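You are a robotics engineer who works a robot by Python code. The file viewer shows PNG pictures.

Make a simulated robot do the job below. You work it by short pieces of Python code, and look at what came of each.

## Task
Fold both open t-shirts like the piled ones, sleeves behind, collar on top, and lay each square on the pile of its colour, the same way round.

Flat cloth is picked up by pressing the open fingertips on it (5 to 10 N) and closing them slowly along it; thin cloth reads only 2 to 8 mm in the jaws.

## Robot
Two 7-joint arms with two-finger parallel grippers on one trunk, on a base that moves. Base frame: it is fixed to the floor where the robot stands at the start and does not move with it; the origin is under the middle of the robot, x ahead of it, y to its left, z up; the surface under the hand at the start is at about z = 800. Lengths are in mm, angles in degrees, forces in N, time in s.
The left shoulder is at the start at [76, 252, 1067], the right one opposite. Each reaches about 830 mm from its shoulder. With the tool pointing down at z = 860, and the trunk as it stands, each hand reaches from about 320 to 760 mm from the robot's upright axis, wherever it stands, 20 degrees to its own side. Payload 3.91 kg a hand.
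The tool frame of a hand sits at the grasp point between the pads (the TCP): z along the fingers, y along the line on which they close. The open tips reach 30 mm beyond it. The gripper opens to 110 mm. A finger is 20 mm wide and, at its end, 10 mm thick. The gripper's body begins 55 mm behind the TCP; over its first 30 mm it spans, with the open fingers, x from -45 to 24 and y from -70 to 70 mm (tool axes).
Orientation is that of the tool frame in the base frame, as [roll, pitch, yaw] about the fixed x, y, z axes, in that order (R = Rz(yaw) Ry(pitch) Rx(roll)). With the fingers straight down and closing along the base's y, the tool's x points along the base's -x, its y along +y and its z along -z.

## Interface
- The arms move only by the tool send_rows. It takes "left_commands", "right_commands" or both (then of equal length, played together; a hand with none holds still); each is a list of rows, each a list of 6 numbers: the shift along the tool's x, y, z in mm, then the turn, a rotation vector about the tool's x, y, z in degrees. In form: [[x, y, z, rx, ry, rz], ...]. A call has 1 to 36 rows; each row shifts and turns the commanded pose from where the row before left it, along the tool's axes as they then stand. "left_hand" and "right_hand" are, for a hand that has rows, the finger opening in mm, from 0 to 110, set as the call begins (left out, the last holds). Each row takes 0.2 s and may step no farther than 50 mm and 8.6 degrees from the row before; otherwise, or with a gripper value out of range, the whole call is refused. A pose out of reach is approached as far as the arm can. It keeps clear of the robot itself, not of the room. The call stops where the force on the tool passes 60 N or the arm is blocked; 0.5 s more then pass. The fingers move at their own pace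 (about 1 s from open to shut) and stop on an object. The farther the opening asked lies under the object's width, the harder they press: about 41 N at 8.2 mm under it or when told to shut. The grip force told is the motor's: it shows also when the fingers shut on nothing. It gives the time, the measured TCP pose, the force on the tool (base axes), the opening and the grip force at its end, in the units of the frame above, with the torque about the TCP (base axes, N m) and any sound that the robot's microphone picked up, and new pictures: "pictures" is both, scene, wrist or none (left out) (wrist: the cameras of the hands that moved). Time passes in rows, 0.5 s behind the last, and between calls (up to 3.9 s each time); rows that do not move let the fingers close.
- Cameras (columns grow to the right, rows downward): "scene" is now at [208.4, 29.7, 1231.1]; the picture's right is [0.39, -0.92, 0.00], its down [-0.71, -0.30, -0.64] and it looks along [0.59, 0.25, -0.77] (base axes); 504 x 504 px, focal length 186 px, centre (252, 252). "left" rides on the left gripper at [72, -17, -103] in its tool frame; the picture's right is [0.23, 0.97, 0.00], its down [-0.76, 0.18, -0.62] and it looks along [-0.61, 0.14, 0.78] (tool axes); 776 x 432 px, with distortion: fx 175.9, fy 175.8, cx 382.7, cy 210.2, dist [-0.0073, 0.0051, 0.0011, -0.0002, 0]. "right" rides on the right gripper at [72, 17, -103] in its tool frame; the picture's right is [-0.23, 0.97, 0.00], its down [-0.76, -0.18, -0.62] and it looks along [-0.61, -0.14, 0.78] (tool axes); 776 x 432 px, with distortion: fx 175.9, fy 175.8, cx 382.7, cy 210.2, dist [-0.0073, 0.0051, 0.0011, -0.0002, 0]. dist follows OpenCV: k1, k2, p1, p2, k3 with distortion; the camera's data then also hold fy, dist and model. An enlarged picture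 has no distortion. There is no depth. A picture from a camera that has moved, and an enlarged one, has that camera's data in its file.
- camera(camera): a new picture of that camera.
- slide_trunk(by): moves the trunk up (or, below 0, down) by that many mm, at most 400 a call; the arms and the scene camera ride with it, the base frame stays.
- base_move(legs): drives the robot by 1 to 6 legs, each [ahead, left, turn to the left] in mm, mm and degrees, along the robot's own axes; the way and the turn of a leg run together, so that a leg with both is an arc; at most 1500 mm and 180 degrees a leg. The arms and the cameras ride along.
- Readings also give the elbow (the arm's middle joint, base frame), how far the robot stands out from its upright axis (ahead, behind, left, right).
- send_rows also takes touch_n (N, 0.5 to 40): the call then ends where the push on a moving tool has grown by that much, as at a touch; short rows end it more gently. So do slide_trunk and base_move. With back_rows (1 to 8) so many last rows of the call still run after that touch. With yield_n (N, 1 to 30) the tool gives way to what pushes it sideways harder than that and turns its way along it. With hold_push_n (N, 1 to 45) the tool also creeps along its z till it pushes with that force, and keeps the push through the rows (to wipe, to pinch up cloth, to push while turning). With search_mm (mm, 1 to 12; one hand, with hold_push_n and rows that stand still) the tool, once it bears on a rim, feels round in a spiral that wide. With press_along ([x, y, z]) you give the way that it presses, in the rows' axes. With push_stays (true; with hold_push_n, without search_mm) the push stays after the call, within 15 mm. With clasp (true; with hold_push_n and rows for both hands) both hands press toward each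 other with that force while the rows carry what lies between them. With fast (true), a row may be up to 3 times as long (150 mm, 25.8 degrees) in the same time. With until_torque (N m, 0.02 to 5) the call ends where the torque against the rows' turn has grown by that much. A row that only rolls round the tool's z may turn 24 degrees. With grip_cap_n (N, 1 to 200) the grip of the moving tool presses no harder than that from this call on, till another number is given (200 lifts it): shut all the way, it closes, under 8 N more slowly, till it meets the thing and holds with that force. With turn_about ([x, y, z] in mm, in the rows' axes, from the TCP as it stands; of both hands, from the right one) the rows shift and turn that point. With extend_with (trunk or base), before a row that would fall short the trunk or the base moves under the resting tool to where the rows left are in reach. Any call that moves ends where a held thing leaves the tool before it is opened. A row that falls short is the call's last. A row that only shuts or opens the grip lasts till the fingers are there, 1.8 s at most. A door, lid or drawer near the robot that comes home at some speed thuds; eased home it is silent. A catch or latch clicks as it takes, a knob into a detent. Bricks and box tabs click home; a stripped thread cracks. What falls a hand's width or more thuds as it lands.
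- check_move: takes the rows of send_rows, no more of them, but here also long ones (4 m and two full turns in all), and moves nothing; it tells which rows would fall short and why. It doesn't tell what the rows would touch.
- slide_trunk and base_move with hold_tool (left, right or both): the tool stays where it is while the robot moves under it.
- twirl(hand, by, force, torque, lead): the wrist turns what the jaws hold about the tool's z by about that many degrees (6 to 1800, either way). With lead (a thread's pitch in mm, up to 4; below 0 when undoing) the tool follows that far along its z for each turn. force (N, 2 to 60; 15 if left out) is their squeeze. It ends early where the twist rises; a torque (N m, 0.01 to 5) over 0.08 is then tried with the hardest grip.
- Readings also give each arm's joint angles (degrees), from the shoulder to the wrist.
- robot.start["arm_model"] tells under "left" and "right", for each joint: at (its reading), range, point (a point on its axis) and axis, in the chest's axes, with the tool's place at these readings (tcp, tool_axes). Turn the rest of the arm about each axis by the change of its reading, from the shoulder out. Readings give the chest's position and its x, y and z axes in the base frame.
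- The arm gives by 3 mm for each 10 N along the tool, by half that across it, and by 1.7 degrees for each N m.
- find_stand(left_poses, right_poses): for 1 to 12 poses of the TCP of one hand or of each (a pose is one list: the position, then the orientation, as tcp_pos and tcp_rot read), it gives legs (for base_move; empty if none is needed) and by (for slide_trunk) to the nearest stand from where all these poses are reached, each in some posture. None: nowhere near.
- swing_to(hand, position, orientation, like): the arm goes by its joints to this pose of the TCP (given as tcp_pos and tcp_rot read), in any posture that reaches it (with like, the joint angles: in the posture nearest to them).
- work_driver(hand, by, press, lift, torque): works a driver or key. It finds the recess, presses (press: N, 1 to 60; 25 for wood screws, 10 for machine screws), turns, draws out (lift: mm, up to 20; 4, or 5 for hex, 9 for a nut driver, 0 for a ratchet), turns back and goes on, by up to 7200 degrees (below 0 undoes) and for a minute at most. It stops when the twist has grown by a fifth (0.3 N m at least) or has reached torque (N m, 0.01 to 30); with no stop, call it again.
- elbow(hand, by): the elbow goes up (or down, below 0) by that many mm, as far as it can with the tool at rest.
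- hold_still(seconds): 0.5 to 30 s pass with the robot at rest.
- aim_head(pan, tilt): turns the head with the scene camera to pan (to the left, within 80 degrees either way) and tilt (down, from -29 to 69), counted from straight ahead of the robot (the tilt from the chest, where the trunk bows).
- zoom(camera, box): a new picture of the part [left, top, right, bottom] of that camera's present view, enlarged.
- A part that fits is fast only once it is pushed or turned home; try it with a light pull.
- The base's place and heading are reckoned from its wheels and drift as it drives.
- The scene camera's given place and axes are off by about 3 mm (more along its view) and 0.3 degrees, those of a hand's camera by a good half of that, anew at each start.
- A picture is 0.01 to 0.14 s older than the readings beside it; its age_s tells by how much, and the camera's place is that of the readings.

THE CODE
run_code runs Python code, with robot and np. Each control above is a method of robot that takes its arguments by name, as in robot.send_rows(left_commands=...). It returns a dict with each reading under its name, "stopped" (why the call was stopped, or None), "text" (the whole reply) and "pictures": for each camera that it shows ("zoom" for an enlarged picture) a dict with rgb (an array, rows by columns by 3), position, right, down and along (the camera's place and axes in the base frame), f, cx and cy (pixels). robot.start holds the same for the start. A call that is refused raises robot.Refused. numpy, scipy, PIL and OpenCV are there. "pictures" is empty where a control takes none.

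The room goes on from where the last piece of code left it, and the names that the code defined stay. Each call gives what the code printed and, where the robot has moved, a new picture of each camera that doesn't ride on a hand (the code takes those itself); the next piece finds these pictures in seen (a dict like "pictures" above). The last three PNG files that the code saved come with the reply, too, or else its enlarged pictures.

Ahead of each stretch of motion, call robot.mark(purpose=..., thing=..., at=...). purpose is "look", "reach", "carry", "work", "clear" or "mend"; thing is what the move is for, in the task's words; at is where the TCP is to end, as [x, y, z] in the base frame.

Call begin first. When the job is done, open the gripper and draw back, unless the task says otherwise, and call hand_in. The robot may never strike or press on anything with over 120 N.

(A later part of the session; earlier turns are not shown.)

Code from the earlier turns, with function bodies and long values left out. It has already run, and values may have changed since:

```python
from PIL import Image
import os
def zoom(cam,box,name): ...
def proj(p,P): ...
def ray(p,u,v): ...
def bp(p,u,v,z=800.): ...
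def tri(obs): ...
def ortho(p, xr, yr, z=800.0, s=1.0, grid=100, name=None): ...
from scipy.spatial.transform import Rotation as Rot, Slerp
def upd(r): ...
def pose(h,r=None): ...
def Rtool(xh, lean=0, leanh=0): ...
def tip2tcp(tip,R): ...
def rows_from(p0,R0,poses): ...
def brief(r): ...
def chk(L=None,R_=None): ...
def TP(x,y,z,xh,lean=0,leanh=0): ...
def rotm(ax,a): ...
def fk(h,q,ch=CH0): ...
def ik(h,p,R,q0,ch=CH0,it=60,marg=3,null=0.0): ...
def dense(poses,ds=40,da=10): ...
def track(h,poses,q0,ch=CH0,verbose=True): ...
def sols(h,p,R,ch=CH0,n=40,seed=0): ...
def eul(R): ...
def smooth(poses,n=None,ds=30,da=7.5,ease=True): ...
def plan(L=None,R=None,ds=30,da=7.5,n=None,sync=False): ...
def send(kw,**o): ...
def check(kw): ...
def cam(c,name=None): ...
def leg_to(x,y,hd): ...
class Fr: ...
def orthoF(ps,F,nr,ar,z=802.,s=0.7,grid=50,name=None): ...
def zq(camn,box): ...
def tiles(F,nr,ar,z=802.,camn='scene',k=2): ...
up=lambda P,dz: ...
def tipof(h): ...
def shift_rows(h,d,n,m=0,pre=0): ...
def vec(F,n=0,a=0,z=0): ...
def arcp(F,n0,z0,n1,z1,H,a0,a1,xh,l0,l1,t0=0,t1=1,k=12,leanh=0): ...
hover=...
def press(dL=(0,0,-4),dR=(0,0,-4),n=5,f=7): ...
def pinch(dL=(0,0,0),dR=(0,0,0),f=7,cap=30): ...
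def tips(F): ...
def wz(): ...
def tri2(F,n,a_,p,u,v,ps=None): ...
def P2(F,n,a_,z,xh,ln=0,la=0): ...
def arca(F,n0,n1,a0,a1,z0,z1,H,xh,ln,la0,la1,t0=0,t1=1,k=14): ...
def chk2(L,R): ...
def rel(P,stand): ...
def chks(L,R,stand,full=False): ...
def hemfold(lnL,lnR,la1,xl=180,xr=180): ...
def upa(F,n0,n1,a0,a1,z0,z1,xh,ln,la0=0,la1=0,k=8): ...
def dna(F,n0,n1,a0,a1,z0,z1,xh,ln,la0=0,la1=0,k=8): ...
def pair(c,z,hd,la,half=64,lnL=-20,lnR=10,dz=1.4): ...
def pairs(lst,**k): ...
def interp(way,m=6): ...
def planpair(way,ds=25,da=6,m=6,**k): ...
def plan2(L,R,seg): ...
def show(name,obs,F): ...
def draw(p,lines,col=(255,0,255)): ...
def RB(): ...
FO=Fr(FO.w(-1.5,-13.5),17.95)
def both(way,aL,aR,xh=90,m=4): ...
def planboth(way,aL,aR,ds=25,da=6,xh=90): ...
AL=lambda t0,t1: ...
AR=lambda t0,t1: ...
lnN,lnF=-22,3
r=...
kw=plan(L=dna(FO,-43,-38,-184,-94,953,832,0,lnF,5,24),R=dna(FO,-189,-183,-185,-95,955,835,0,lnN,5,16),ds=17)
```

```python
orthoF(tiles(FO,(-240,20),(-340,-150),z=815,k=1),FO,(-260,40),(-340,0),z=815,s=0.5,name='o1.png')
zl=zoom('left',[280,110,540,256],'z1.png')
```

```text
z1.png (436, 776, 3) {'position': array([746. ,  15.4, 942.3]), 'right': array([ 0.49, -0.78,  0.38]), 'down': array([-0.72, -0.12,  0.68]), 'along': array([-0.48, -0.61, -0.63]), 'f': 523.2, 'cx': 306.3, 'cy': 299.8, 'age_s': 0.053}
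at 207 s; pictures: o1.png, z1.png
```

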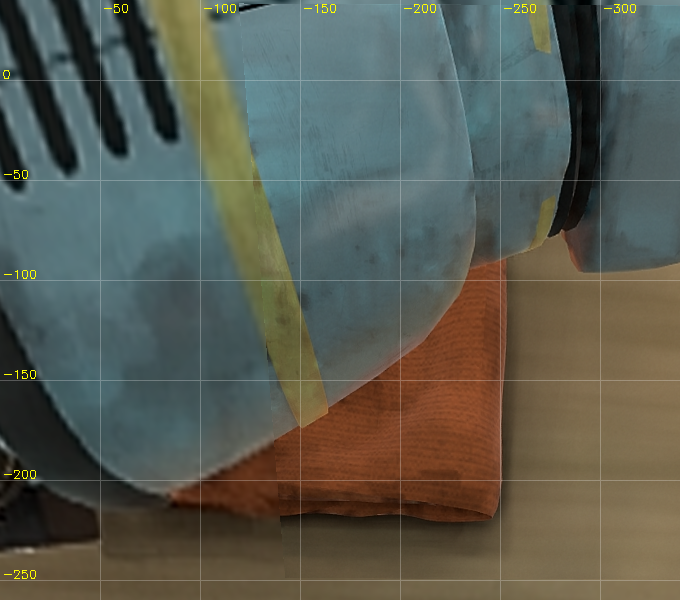

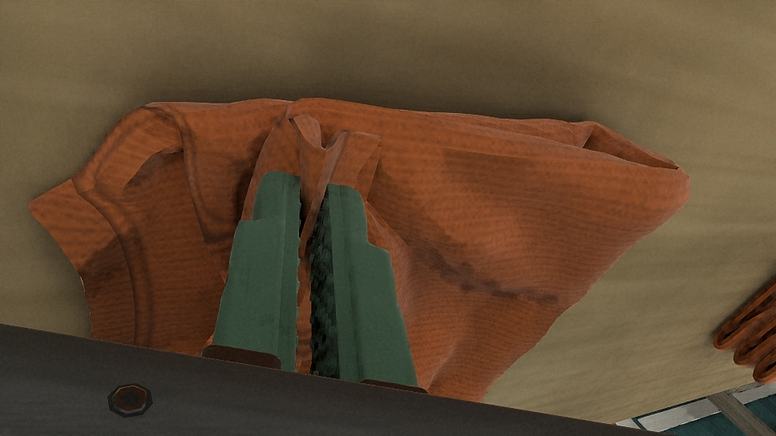

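```python
robot.mark(purpose='work',thing='orange t-shirt, let go and stroke the hem flat',at=FO.w(-50,-35,858).tolist())
r=upd(robot.send_rows(left_commands=shift_rows('left',vec(FO,0,4,6),3,0),right_commands=shift_rows('right',vec(FO,0,4,6),3,0),left_hand=24,right_hand=24))
kw=plan(L=[P2(FO,-40,-82,864,0,lnF,18),P2(FO,-48,-120,878,0,lnF,8),P2(FO,-54,-160,864,0,lnF,0)],R=[P2(FO,-182,-86,867,0,lnN,12),P2(FO,-174,-122,881,0,lnN,5),P2(FO,-168,-160,867,0,lnN,0)],ds=22,da=6)
if check(kw):
    send(kw);tips(FO)
    a=cam('left','l.png');b=cam('right','r.png')
    ims=[orthoF(tiles(FO,(-240,0),(-320,20),camn=c_,k=1),FO,(-260,40),(-320,20),z=822,s=0.6) for c_ in('left','right')]
    Image.fromarray(np.hstack(ims)).save('o1.png')
```

```text
8 rows: every row is in reach
t 210.5 stopped: None
  left [699.6, -141.4, 894.1] [179.8, 3.0, 18.1] F [-0.3, -0.1, -0.1] w 24.1 gf 0.1 q [120.8, 15.6, -85.4, 83.5, 91.2, -95.0, -111.6]
  right [578.1, -180.1, 895.4] [179.8, -21.9, 18.1] F [-0.3, -0.1, 0.0] w 24.1 gf 0.0 q [125.6, 6.6, -92.2, 115.3, -108.2, 93.9, 108.0]
  base [201.2, -343.3, 17.6] chest [254.8, -324.6, 1077.5] trunk [-330.0, 184.0] out [650.0, 310.0, 380.0, 320.0]
   ["left joints allow a turn about the tool's z of: [60.0, -280.0]", "right joints allow a turn about the tool's z of: [70.0, -280.0]", 'stops so far: 1']
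left [ -53.63 -159.97] 864.1
right [-168.38 -159.31] 867.6
at 211 s; pictures: scene, l.png, r.png, o1.png
```

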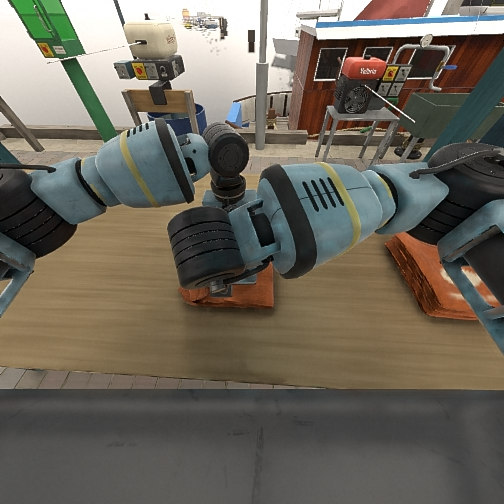

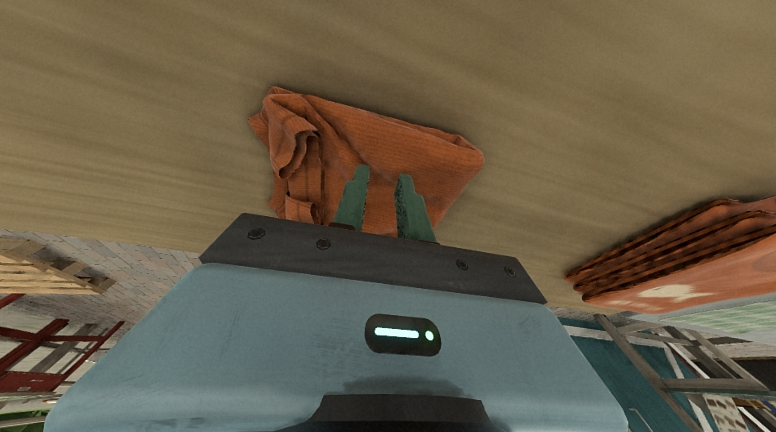

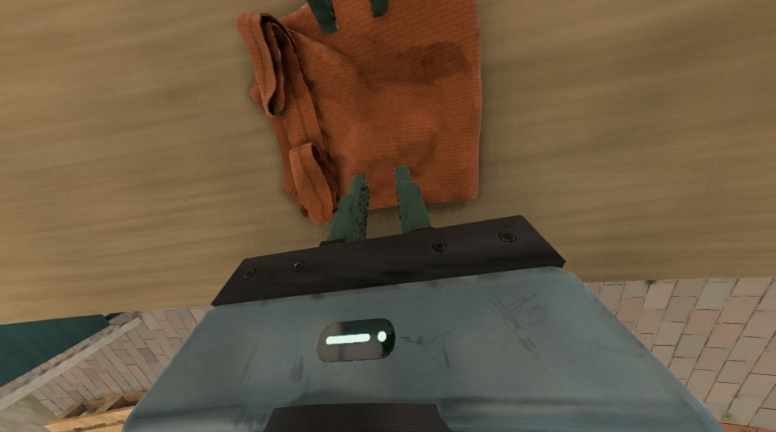

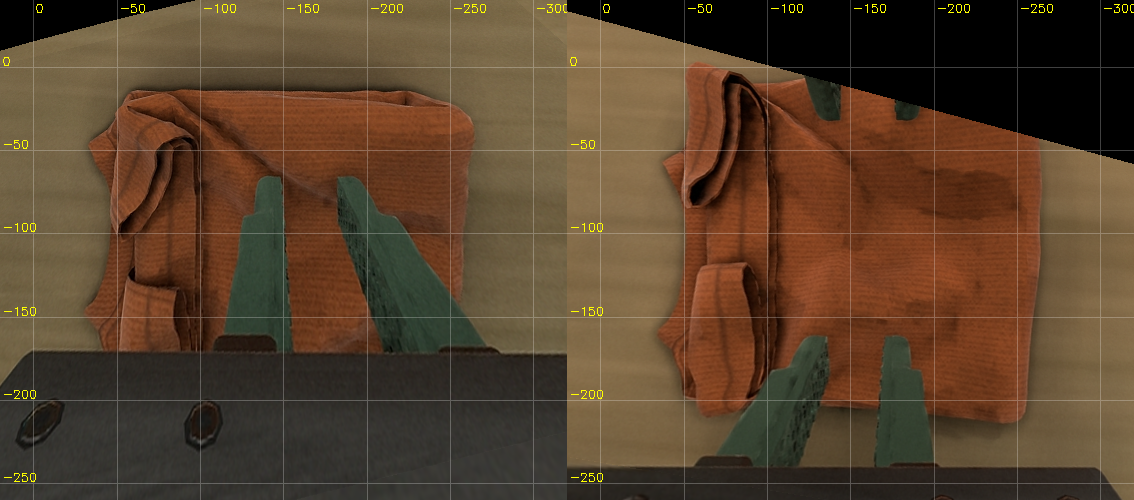

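```python
Lp=[P2(FO,-58,-145,842,0,lnF),P2(FO,-60,-125,831,0,lnF),P2(FO,-60,-75,830,0,lnF),P2(FO,-60,-32,826,0,lnF),P2(FO,-58,-30,850,0,lnF)]
Rp=[P2(FO,-164,-145,845,0,lnN),P2(FO,-163,-125,834,0,lnN),P2(FO,-163,-75,833,0,lnN),P2(FO,-163,-36,829,0,lnN),P2(FO,-164,-36,853,0,lnN)]
kw=plan(L=Lp,R=Rp,ds=14)
if check(kw):
    send(kw);tips(FO)
    a=cam('left','l.png');b=cam('right','r.png')
    ims=[orthoF(tiles(FO,(-240,0),(-320,20),camn=c_,k=1),FO,(-260,40),(-320,20),z=818,s=0.6) for c_ in('left','right')]
    Image.fromarray(np.hstack(ims)).save('o1.png')
```

```text
14 rows: every row is in reach
t 213.7 stopped: None
  left [655.0, -19.5, 880.3] [-179.8, 3.1, 18.0] F [-0.7, -0.1, 0.2] w 24.1 gf 0.0 q [119.5, 35.4, -86.2, 95.7, 90.8, -94.3, -119.3]
  right [545.6, -61.5, 881.2] [-179.7, -21.8, 17.9] F [-0.5, -0.4, 0.2] w 24.1 gf 0.0 q [122.0, -13.8, -91.6, 90.5, -111.3, 93.5, 103.6]
  base [201.2, -343.3, 17.6] chest [254.9, -324.7, 1077.4] trunk [-330.0, 184.0] out [640.0, 310.0, 490.0, 320.0]
   ["left joints allow a turn about the tool's z of: [50.0, -290.0]", "right joints allow a turn about the tool's z of: [80.0, -10.0]", 'stops so far: 1']
left [-58.54 -30.04] 850.3
right [-162.8   -36.24] 853.3
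at 214 s; pictures: scene, l.png, r.png, o1.png
```

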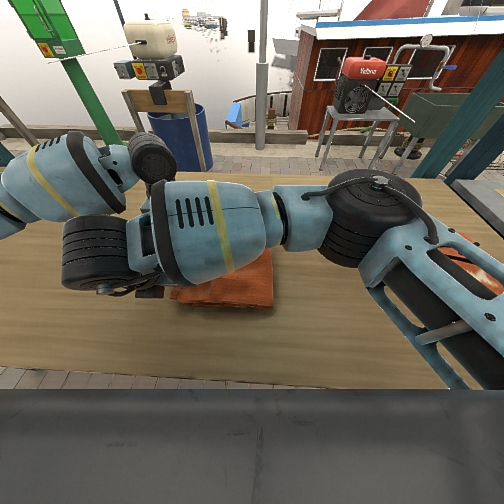

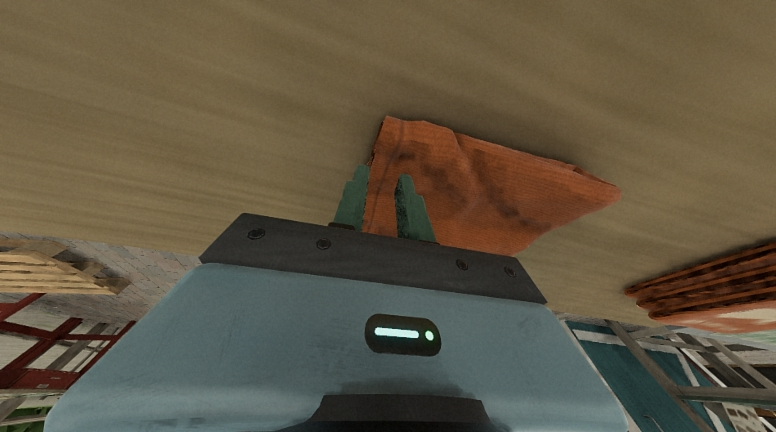

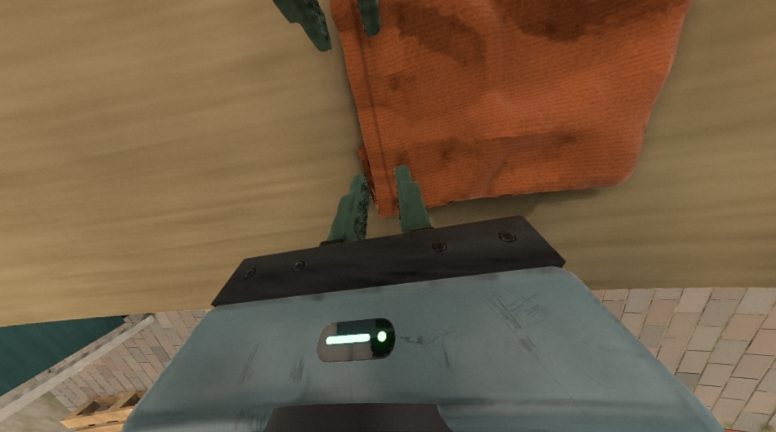

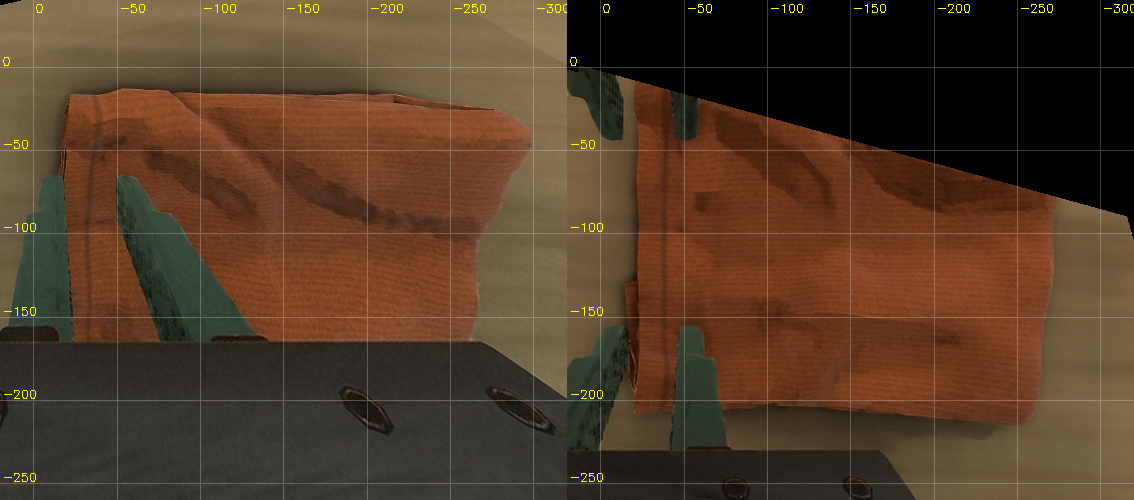

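```python
lnN,lnF=-20,8
robot.mark(purpose='reach',thing='folded orange t-shirt, corners of the folded end',at=FO.w(-116,-245,870).tolist())
gL=P2(FO,-50,-244,850,0,lnF,-5);gR=P2(FO,-182,-241,848,0,lnN,-5)
kw=plan(L=[P2(FO,-54,-120,872,0,5,-2),P2(FO,-50,-228,864,0,lnF,-5),gL],R=[P2(FO,-172,-120,874,0,-21,-2),P2(FO,-182,-225,864,0,lnN,-5),gR],ds=30)
if check(kw):
    send(kw,left_hand=46,right_hand=46)
    hover(FO,z=815,rad=80);a=cam('left','l.png');b=cam('right','r.png')
```

```text
10 rows: every row is in reach
t 216.2 stopped: None
  left [732.1, -222.6, 879.6] [-175.0, 7.9, 18.6] F [-0.6, -0.1, 0.2] w 46.2 gf 0.0 q [121.1, -4.3, -88.2, 58.9, 93.2, -99.1, -115.8]
  right [590.6, -264.8, 876.3] [-174.7, -20.1, 16.0] F [-0.7, 0.1, 0.2] w 46.2 gf 0.0 q [119.4, 24.6, -90.1, 131.2, -113.3, 91.8, 106.9]
  base [201.2, -343.3, 17.6] chest [254.9, -324.9, 1076.9] trunk [-330.0, 184.0] out [660.0, 310.0, 310.0, 420.0]
   ["left joints allow a turn about the tool's z of: [50.0, -290.0]", "right joints allow a turn about the tool's z of: [80.0, -290.0]", 'stops so far: 1']
left [ -50.31 -244.55] 849.9977917293689
right [-183.43 -241.24] 848.2476197779836
at 216 s; pictures: scene, o1.png, l.png, r.png
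```

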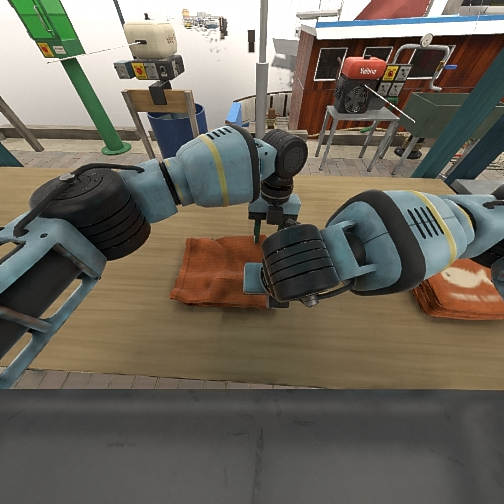

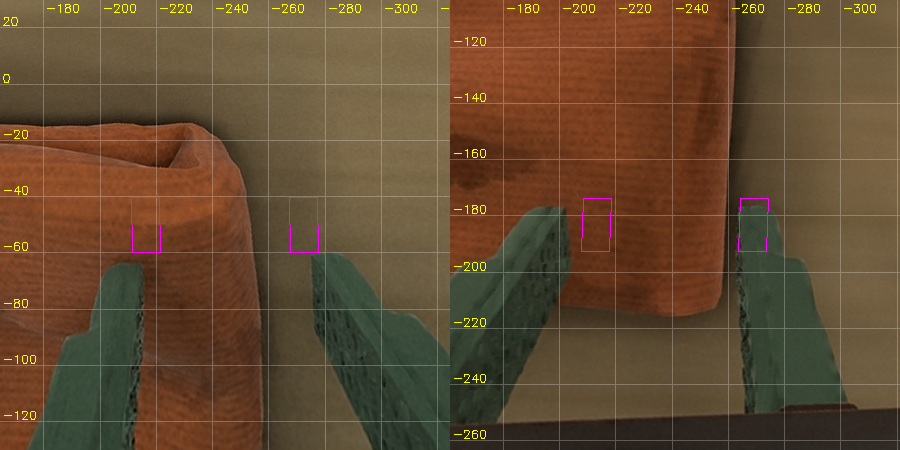

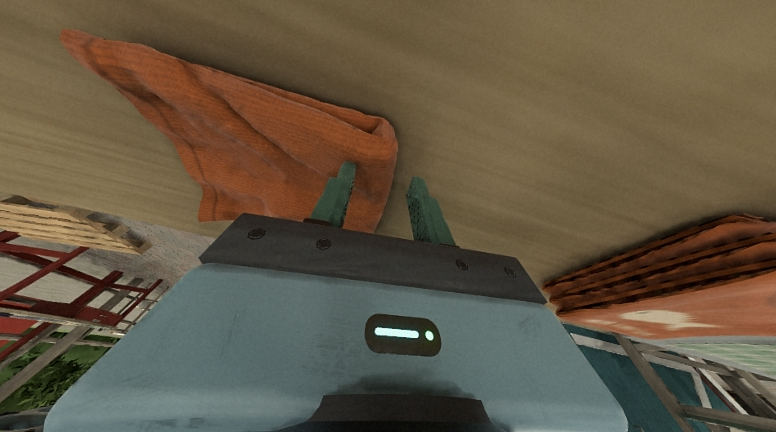

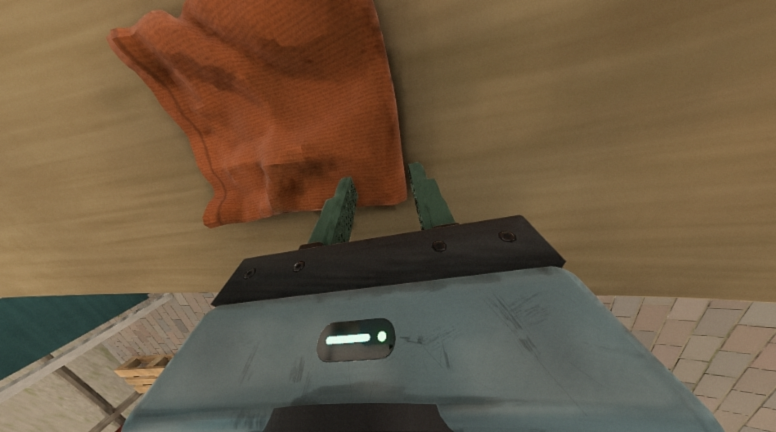

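```python
r=upd(robot.send_rows(left_commands=shift_rows('left',vec(FO,2,2,-36),4,5),right_commands=shift_rows('right',vec(FO,-2,-3,-34),4,5),hold_push_n=7));brief(r);tips(FO)
zl,zr=wz();os.replace('w.png','w0.png');Image.open('w0.png').save('w0.png')
if min(r['left_wrist_force'][2],r['right_wrist_force'][2])>4:
    pinch(vec(FO,0,14,0),vec(FO,0,14,0));tips(FO);wz()
```

```text
t 218.3 stopped: None
  left [731.2, -219.1, 836.1] [-174.7, 7.7, 18.6] F [0.1, 0.3, 7.2] w 46.2 gf 0.1 q [116.9, -4.1, -89.7, 58.7, 89.9, -96.0, -116.4]
  right [592.0, -266.1, 834.9] [-174.5, -20.2, 15.8] F [-0.4, -1.4, 7.0] w 46.2 gf 0.1 q [114.7, 25.1, -94.2, 130.4, -120.7, 89.5, 106.8]
  base [201.2, -343.3, 17.6] chest [254.2, -325.1, 1076.9] trunk [-330.0, 184.0] out [660.0, 310.0, 310.0, 430.0]
   ["left joints allow a turn about the tool's z of: [50.0, -290.0]", "right joints allow a turn about the tool's z of: [80.0, -310.0]", 'stops so far: 1']
left [ -49.98 -240.79] 806.5
right [-182.44 -242.84] 806.9
t 220.5 stopped: None
  left [727.2, -206.8, 837.8] [-175.1, 8.0, 18.7] F [-0.3, -1.5, 7.3] w 7.7 gf 30.0 q [116.8, -1.4, -89.2, 61.6, 90.0, -96.3, -116.0]
  right [587.9, -253.7, 836.9] [-174.4, -20.6, 15.5] F [0.4, -1.4, 7.3] w 7.0 gf 28.1 q [114.5, 22.5, -93.8, 129.0, -120.8, 90.4, 108.0]
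  base [201.2, -343.3, 17.6] chest [254.1, -325.3, 1077.0] trunk [-330.0, 184.0] out [660.0, 310.0, 310.0, 410.0]
   ["left joints allow a turn about the tool's z of: [50.0, -290.0]", "right joints allow a turn about the tool's z of: [80.0, -300.0]", 'stops so far: 1']
left [ -50.15 -228.07] 808.2
right [-182.31 -229.79] 809.0
at 221 s; pictures: scene, w0.png, w.png
```

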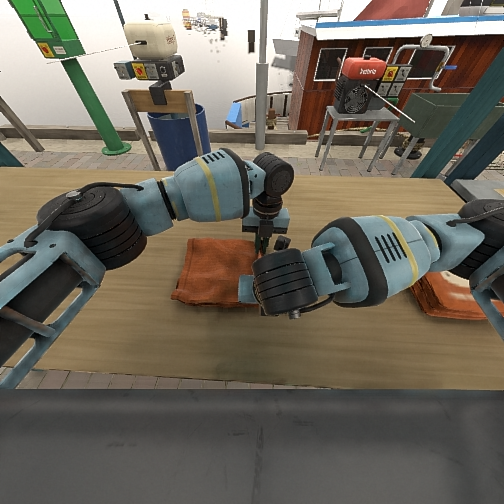

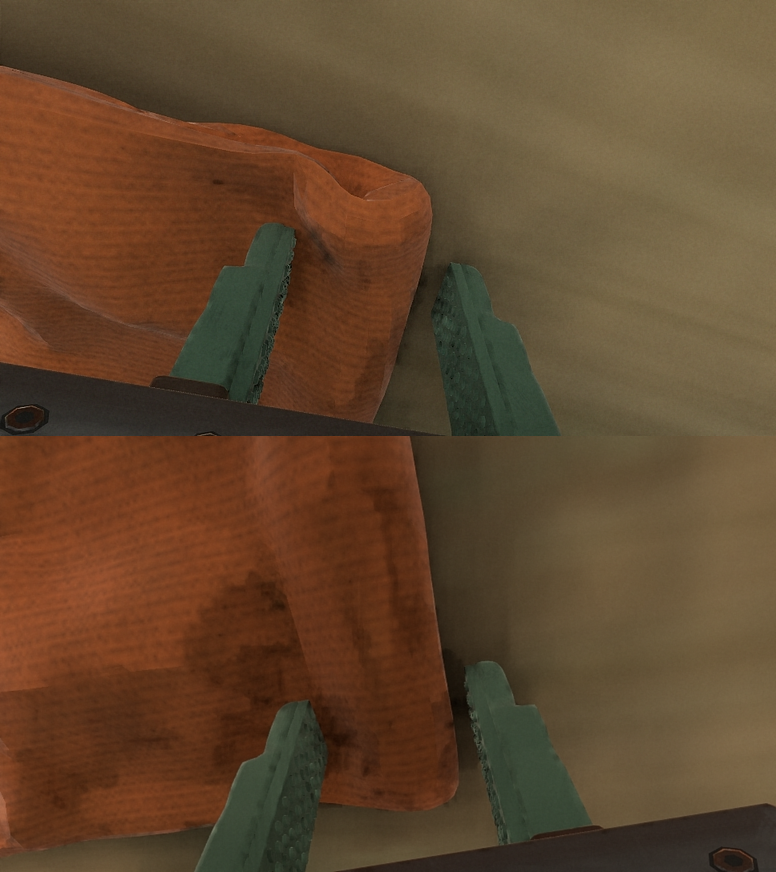

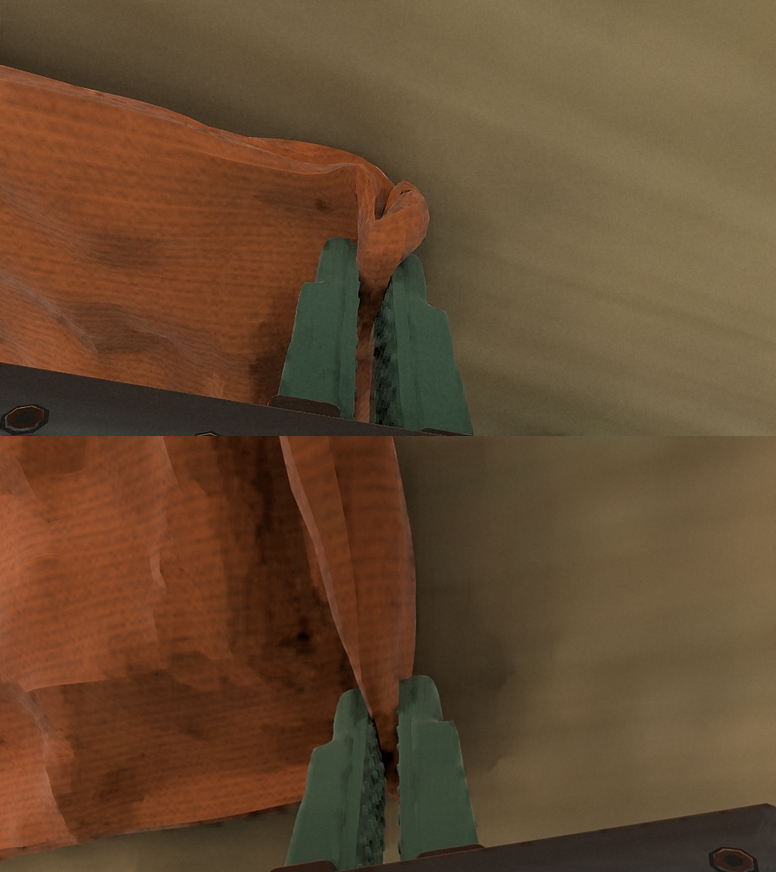

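```python
PK=dict(half=66,lnL=-8,lnR=20,dz=-0.4)
h0=198.7
way=[(FO.w(-116,-229),808.6,h0,5),(FO.w(-116,-225),860,h0,3),(FO.w(-108,-210),955,h0,2),(FO.w(-88,-203),1040,h0+10,0),(FO.w(-58,-202),1092,h0+40,-5),(FO.w(-25,-200),1120,17.6+270,-15)]
kw=planpair(way,ds=22,da=6,**PK)
ok=check(kw)
for X0 in(430,460,490):
    lay=[((X0+295,0),1030,270,-20),((X0+225,0),1020,270,-26),((X0+100,0),945,270,-37),((X0+35,0),888,270,-42),((X0+10,0),905,270,-42)]
    print(X0,chks(*pairs([((500,0),1100,240,-10),((560,0),1120,270,-15)]+lay,**PK),(0,0,0)))
if ok:
    robot.mark(purpose='carry',thing='folded orange t-shirt to the orange pile',at=FO.w(-210,-685,905).tolist())
    send(kw)
    a=cam('left','l.png');b=cam('right','r.png')
```

```text
27 rows: every row is in reach
430 every row is in reach
460 left : row 3 (row 3: the arm is stretched; short by 8.0 mm and 0.0 
490 left : row 3 (row 3: the arm is stretched; short by 48.0 mm and 1.0  | right : row 3 (row 3: the arm is stretched; short by 40.0 mm and 1.0 
t 226.4 stopped: None
  left [709.8, -106.1, 1145.7] [164.9, 7.8, 105.5] F [-0.7, -0.1, -0.3] w 7.3 gf 28.9 q [149.7, 21.0, -85.0, 79.9, 104.2, -94.3, -29.1]
  right [756.5, -242.7, 1142.7] [164.8, -19.0, 112.9] F [-0.4, -0.2, 0.0] w 6.3 gf 36.2 q [136.1, 23.9, -66.2, 82.9, -83.0, 96.5, -29.3]
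  base [201.2, -343.3, 17.6] chest [254.9, -324.9, 1077.6] trunk [-330.0, 184.0] out [600.0, 310.0, 410.0, 440.0]
   ["left joints allow a turn about the tool's z of: [140.0, -210.0]", "right joints allow a turn about the tool's z of: [200.0, -140.0]", 'stops so far: 1']
at 227 s; pictures: scene, l.png, r.png
```

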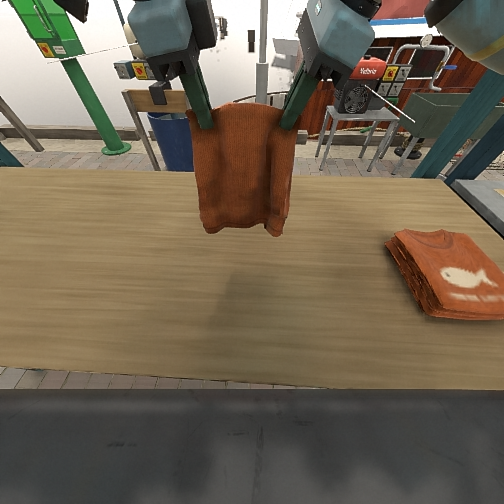

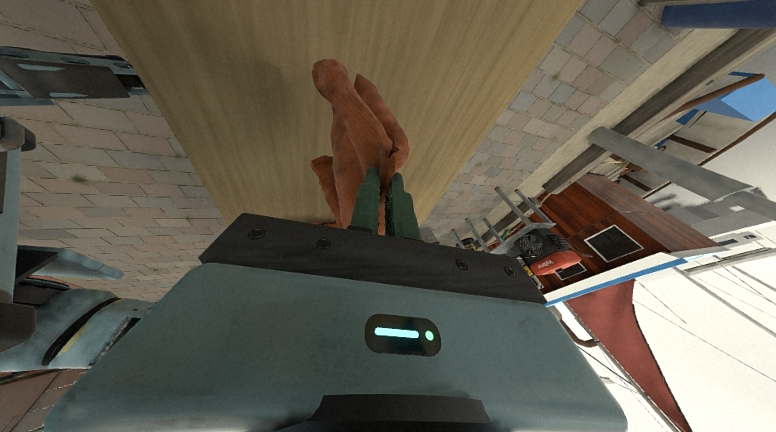

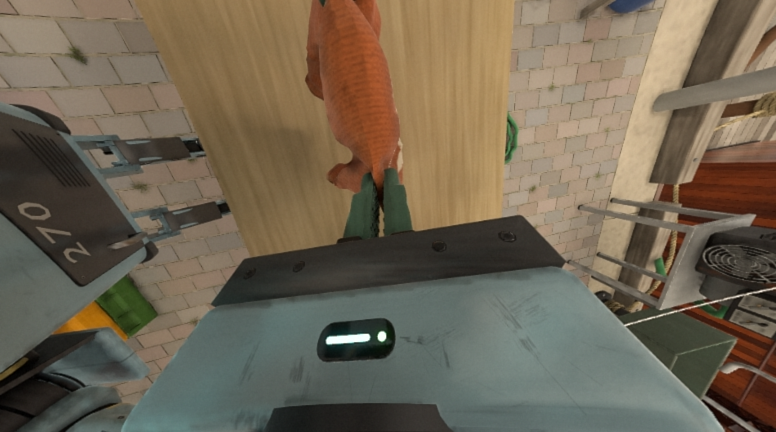

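```python
lg=leg_to(*FO.w(-668,-650),17.3);print(lg)
r=upd(robot.base_move(legs=[lg]));brief(r)
FQ=Fr(FO.w(-128,-680),17.0);print('robot',FQ.l(r['robot x, y, heading']));tips(FQ)
T=tiles(FQ,(-170,170),(-160,160),z=862,k=1);zP=T[-1]
a=cam('left');b=cam('right')
zl=zq('left',[200,0,480,157]);zr=zq('right',[200,0,520,180])
ims=[orthoF(p,FQ,(-170,170),(-140,140),z=862,s=0.7,grid=50) for p in (T,[a,zl],[b,zr])]
Image.fromarray(np.hstack(ims)).save('o1.png')
zs=zoom('scene',[170,90,330,250],'z1.png')
pl,pr_=tipof('left'),tipof('right');u=(pl-pr_);u[2]=0;u/=np.linalg.norm(u);nrm=np.cross(u,[0,0,1]);c=(pl+pr_)/2
lines=[[c+u*s+[0,0,-d] for d in range(0,241,20)] for s in(98,-98)]
zl2=zq('left',[240,30,520,187]);zr2=zq('right',[220,30,540,210])
Image.fromarray(np.vstack([draw(zl2,lines),draw(zr2,lines)])).save('w.png')
```

```text
[-75.63049677394176, -452.3473978689762, -0.3000000000000007]
t 231.5 stopped: None
  left [776.9, -569.3, 1145.7] [164.9, 7.8, 105.0] F [-0.4, -0.1, -0.4] w 7.3 gf 29.0 q [149.6, 21.1, -85.0, 79.9, 104.2, -94.4, -29.2]
  right [822.3, -706.4, 1143.1] [164.7, -19.0, 112.4] F [-0.3, -0.5, -0.5] w 6.3 gf 36.5 q [136.1, 23.9, -66.2, 82.9, -83.0, 96.5, -29.2]
  base [266.1, -800.6, 17.1] chest [320.4, -784.7, 1077.6] trunk [-330.0, 184.0] out [600.0, 310.0, 410.0, 440.0]
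   ['stops so far: 1']
robot [-539.99   17.68]
left [23.79 85.33] 1117.0
right [ 26.45 -44.73] 1115.7
z1.png (504, 504, 3) {'position': array([ 467. , -739.9, 1228.3]), 'right': array([ 0.3 , -0.96,  0.  ]), 'down': array([-0.75, -0.23, -0.61]), 'along': array([ 0.59,  0.18, -0.79]), 'f': 585.9, 'cx': 258.3, 'cy': 510.3, 'age_s': 0.026}
at 232 s; pictures: scene, o1.png, z1.png, w.png
```

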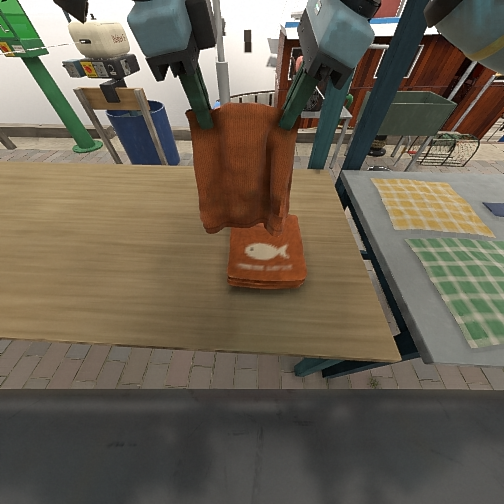

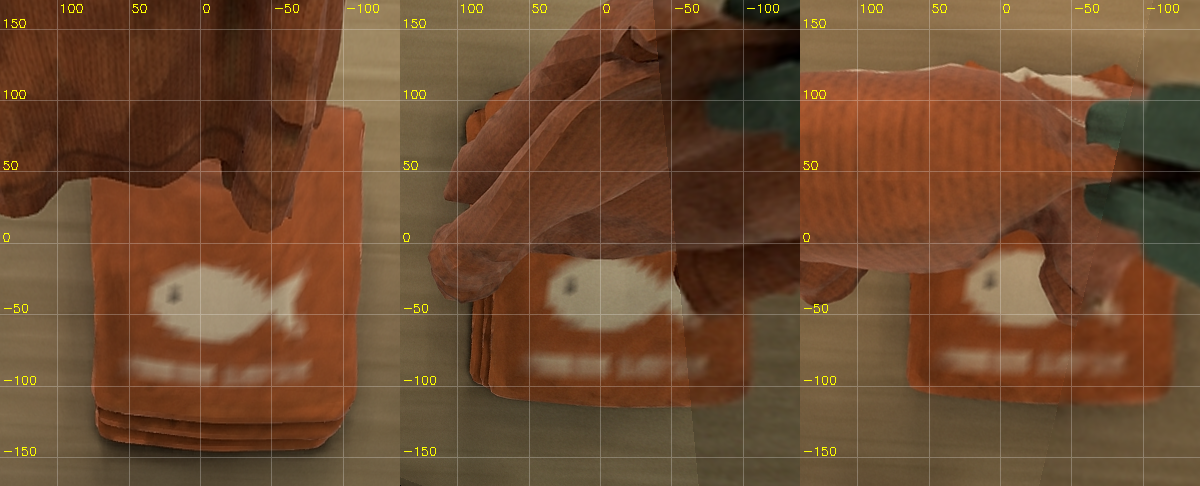

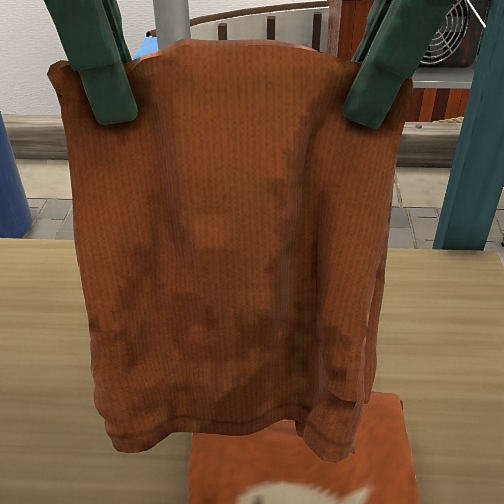

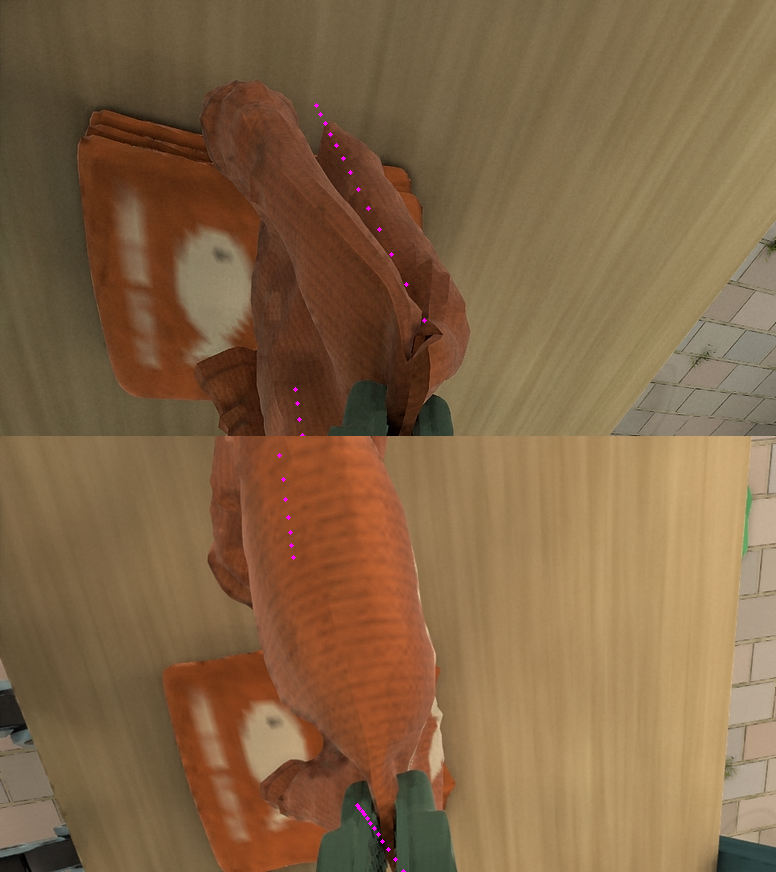

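```python
hp=286.0;ac=-21
PK=dict(half=68,lnL=-8,lnR=20,dz=0)
cur=((tipof('left')+tipof('right'))/2)
lay=[(cur[:2],cur[2],288,-15),(FQ.w(140,-10),1100,287,-22),(FQ.w(192,ac),1055,hp,-26),(FQ.w(186,ac),1028,hp,-26),(FQ.w(120,ac),1022,hp,-28),(FQ.w(50,ac),990,hp,-33),(FQ.w(-8,ac),945,hp,-37),(FQ.w(-54,ac),901,hp,-40),(FQ.w(-81,ac),881,hp,-42)]
ok=check(planpair(lay,ds=20,da=6,m=3,**PK))
if ok:
    robot.mark(purpose='carry',thing='folded orange t-shirt onto the orange pile',at=FQ.w(-81,ac,903).tolist())
    send(planpair(lay[:6],ds=20,da=6,m=3,**PK))
    a=cam('left','l.png');b=cam('right','r.png');zoom('scene',[190,160,340,310],'z1.png')
```

```text
29 rows: every row is in reach
t 236.8 stopped: None
  left [806.5, -601.2, 1014.2] [146.9, 6.5, 101.7] F [-0.3, 0.0, 0.2] w 7.0 gf 28.6 q [141.0, 22.7, -95.2, 100.5, 77.1, -73.8, -11.9]
  right [848.8, -745.4, 1013.3] [145.7, -16.8, 116.9] F [-0.2, 0.1, 0.0] w 5.9 gf 36.7 q [120.7, 40.3, -71.4, 109.5, -107.1, 76.5, -25.4]
  base [266.2, -800.8, 17.1] chest [320.7, -785.0, 1077.5] trunk [-330.0, 184.0] out [610.0, 310.0, 410.0, 520.0]
   ["left joints allow a turn about the tool's z of: [160.0, -190.0]", "right joints allow a turn about the tool's z of: [220.0, -150.0]", 'stops so far: 1']
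z1.png (504, 504, 3) {'position': array([ 467. , -739.9, 1228.2]), 'right': array([ 0.3 , -0.96,  0.  ]), 'down': array([-0.75, -0.23, -0.61]), 'along': array([ 0.59,  0.18, -0.79]), 'f': 625.0, 'cx': 208.3, 'cy': 309.1, 'age_s': 0.044}
at 237 s; pictures: scene, l.png, r.png, z1.png
```

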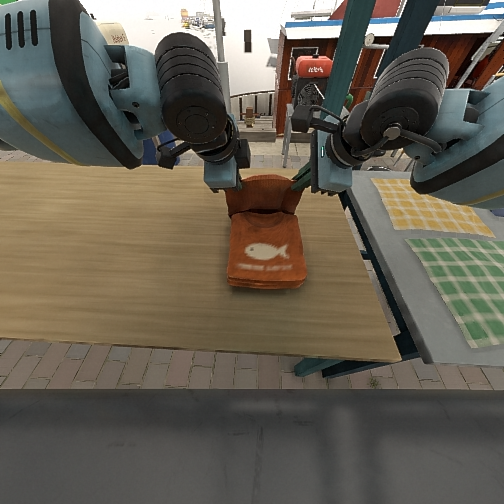

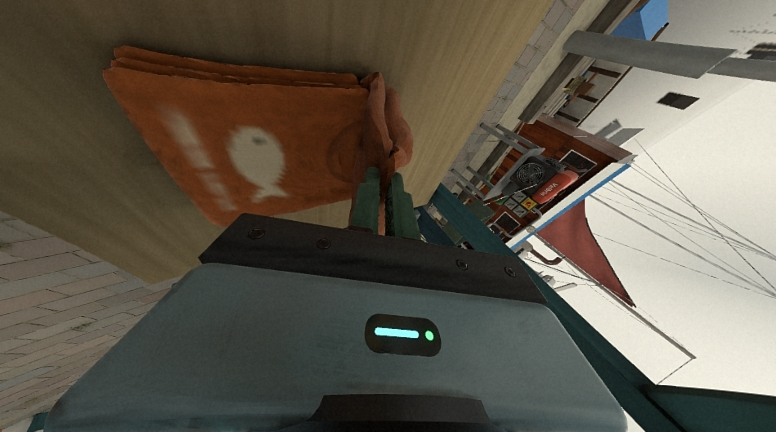

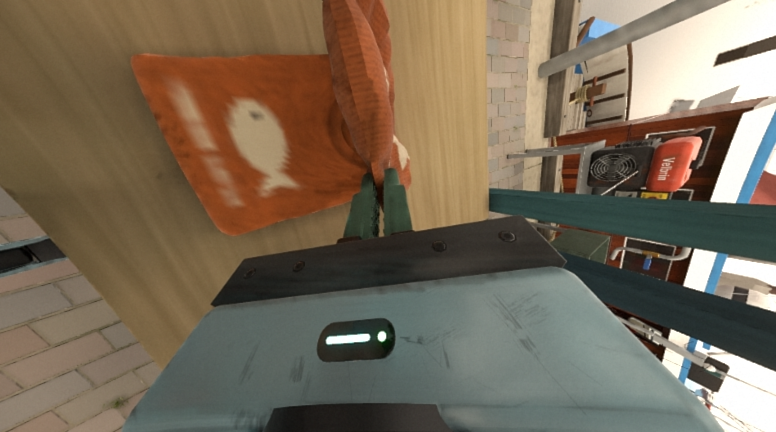

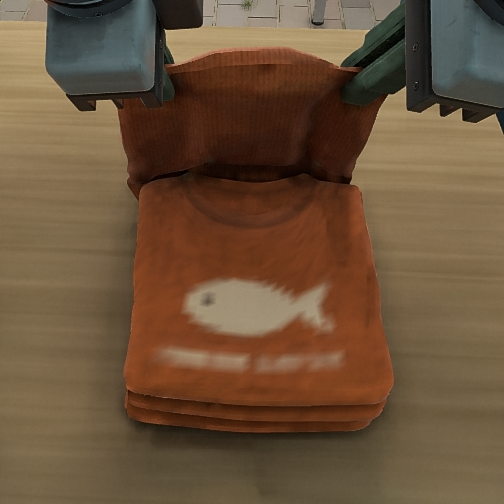

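```python
lay2=[lay[5],(FQ.w(-8,-27),945,hp,-37),(FQ.w(-54,-26),901,hp,-40),(FQ.w(-81,-23),881,hp,-42)]
kw=planpair(lay2,ds=16,da=6,m=3,**PK)
if check(kw):
    send(kw);tips(FQ)
    a=cam('left','l.png');b=cam('right','r.png')
    ims=[orthoF(p,FQ,(-170,190),(-160,140),z=880,s=0.7,grid=50) for p in (tiles(FQ,(-170,190),(-160,160),z=880,k=1),[a],[b])]
    Image.fromarray(np.hstack(ims)).save('o1.png')
```

```text
13 rows: every row is in reach
t 240.0 stopped: None
  left [678.5, -641.3, 903.3] [137.8, 6.0, 100.6] F [-0.3, 0.0, 0.2] w 7.3 gf 28.4 q [134.5, 21.8, -105.9, 133.3, 48.3, -82.6, 24.6]
  right [721.9, -785.4, 901.1] [136.1, -14.4, 119.9] F [0.2, -0.1, 0.4] w 5.9 gf 36.1 q [105.9, 50.0, -81.2, 143.7, -140.8, 77.1, -1.8]
  base [266.2, -800.8, 17.1] chest [320.7, -785.0, 1077.2] trunk [-330.0, 184.0] out [480.0, 310.0, 420.0, 550.0]
   ["left joints allow a turn about the tool's z of: [220.0, -190.0]", "right joints allow a turn about the tool's z of: [230.0, -220.0]", 'stops so far: 1']
left [-79.26  44.89] 881.2
right [-80.58 -91.17] 880.2
at 240 s; pictures: scene, l.png, r.png, o1.png
```

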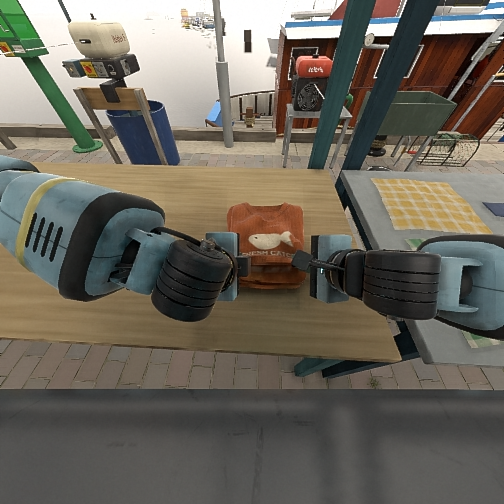

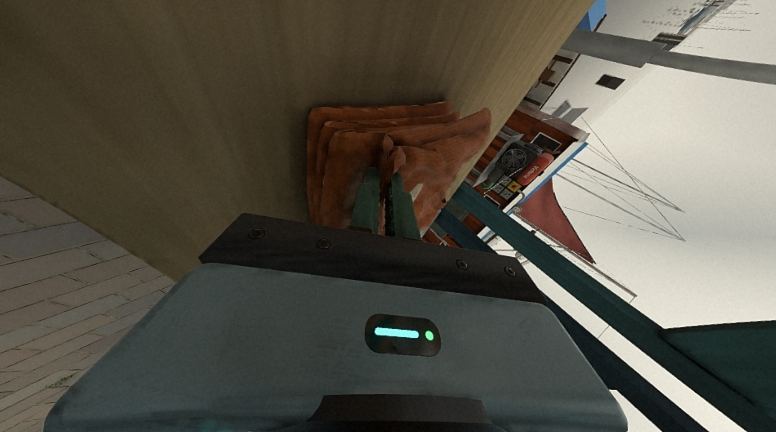

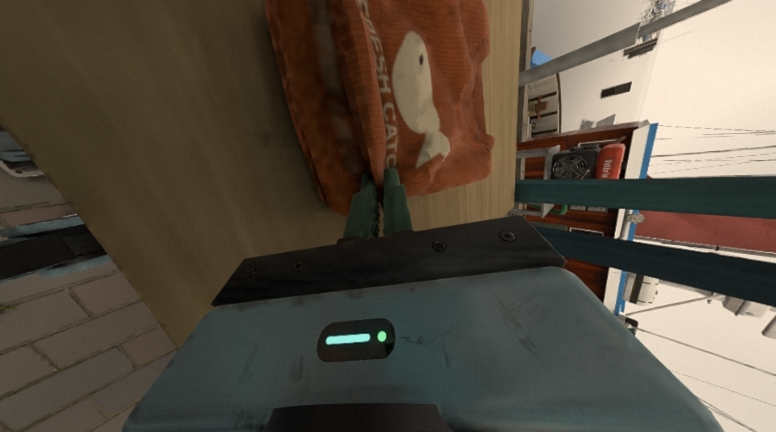

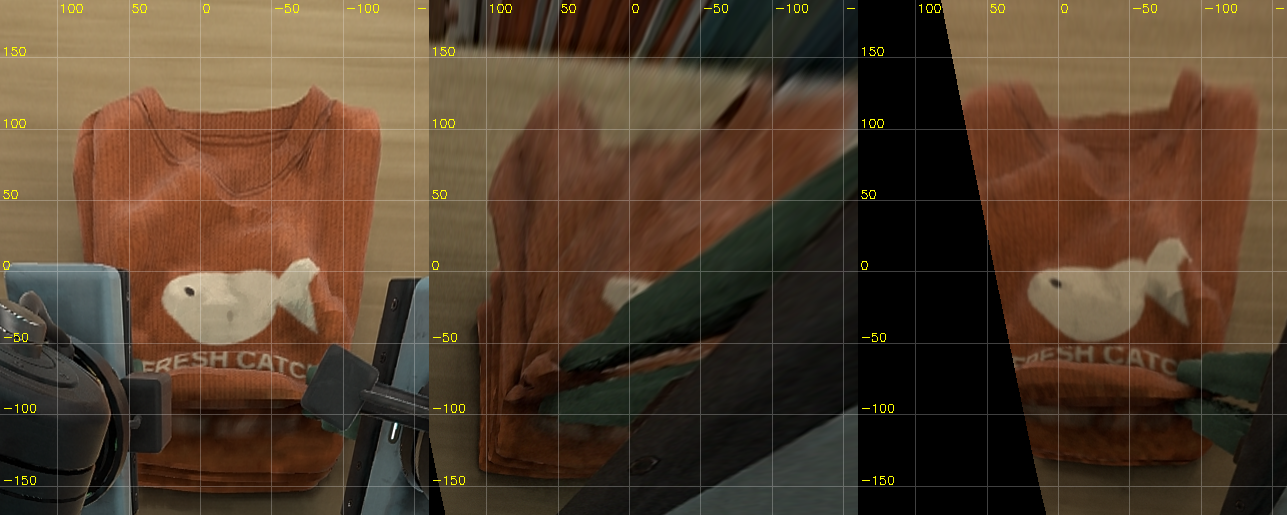

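```python
robot.mark(purpose='clear',thing='orange t-shirt on its pile',at=FQ.w(-100,150,1000).tolist())
pl,Rl=pose('left');pr_,Rr=pose('right')
kw=plan(L=[(pl+vec(FQ,-16,26,6),Rl),(pl+vec(FQ,-24,60,16),Rl),(pl+vec(FQ,-15,110,85),Rl)],R=[(pr_+vec(FQ,-8,-28,6),Rr),(pr_+vec(FQ,-10,-62,16),Rr),(pr_+vec(FQ,10,-110,85),Rr)],ds=15)
kw={k:[[0]*6]*2+v for k,v in kw.items()}
if check(kw):
    send(kw,left_hand=28,right_hand=28)
    a=cam('left');b=cam('right')
    T=tiles(FQ,(-170,170),(-170,140),z=875,k=1);zs=T[-1];Image.fromarray(zs['rgb']).save('z1.png')
    zl=zq('left',[260,90,480,214]);zr=zq('right',[230,0,480,141])
    Image.fromarray(np.vstack([zl['rgb'],zr['rgb']])).save('w.png')
    ims=[orthoF(p,FQ,(-170,170),(-170,130),z=880,s=0.6,grid=50) for p in (T,[b,zr])]
    Image.fromarray(np.hstack(ims)).save('o1.png')
```

```text
15 rows: left hand would fall short: row 8, 10, 12 (row 8: joint 4 at its end (1 is at the shoulder); short by 4.0 mm and 0.0 degrees; the last pose is in reach with the trunk moved by -50.0 mm; with extend_with the robot looks for a place from which the rows are in reach)
right hand would fall short: row 3, 4, 5, 6, 7 (row 3: joint 4 at its end (1 is at the shoulder); short by 4.0 mm and 0.0 degrees; another posture of the arm reaches the last pose; with extend_with the robot looks for a place from which the rows are in reach)
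at 240 s; pictures: scene
```

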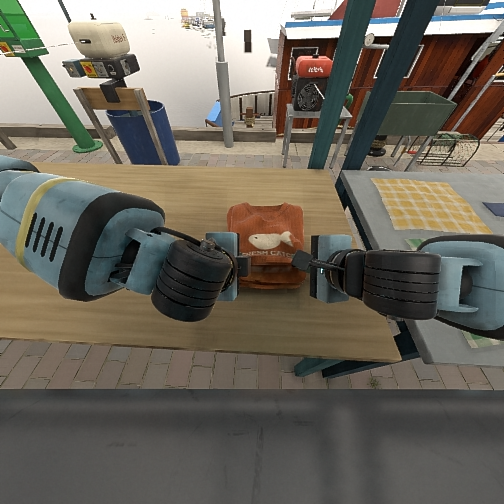

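```python
def wd(h,d,unlean):
    p,R=pose(h);t=tipof(h)+d;R2=Rot.from_rotvec(np.r_[FQ.a,0]*np.radians(unlean))*R
    return tip2tcp(t,R2),R2
kw=plan(L=[wd('left',vec(FQ,-15,26,6),2),wd('left',vec(FQ,-22,60,16),6),wd('left',vec(FQ,-10,110,85),16)],R=[wd('right',vec(FQ,-10,-28,6),4),wd('right',vec(FQ,-16,-62,16),8),wd('right',vec(FQ,0,-110,85),16)],ds=15)
kw={k:[[0]*6]*2+v for k,v in kw.items()}
if check(kw):
    send(kw,left_hand=28,right_hand=28)
    a=cam('left');b=cam('right')
    T=tiles(FQ,(-170,170),(-170,140),z=875,k=1);zs=T[-1];Image.fromarray(zs['rgb']).save('z1.png')
    zl=zq('left',[260,60,500,195]);zr=zq('right',[230,0,480,141])
    Image.fromarray(np.vstack([zl['rgb'],zr['rgb']])).save('w.png')
    ims=[orthoF(p,FQ,(-170,170),(-170,130),z=880,s=0.6,grid=50) for p in (T,[b,zr])]
    Image.fromarray(np.hstack(ims)).save('o1.png')
```

```text
15 rows: right hand would fall short: row 4, 5 (row 4: joint 4 at its end (1 is at the shoulder); short by 11.0 mm and 1.0 degrees; another posture of the arm reaches the last pose; with extend_with the robot looks for a place from which the rows are in reach)
at 240 s; pictures: scene
```

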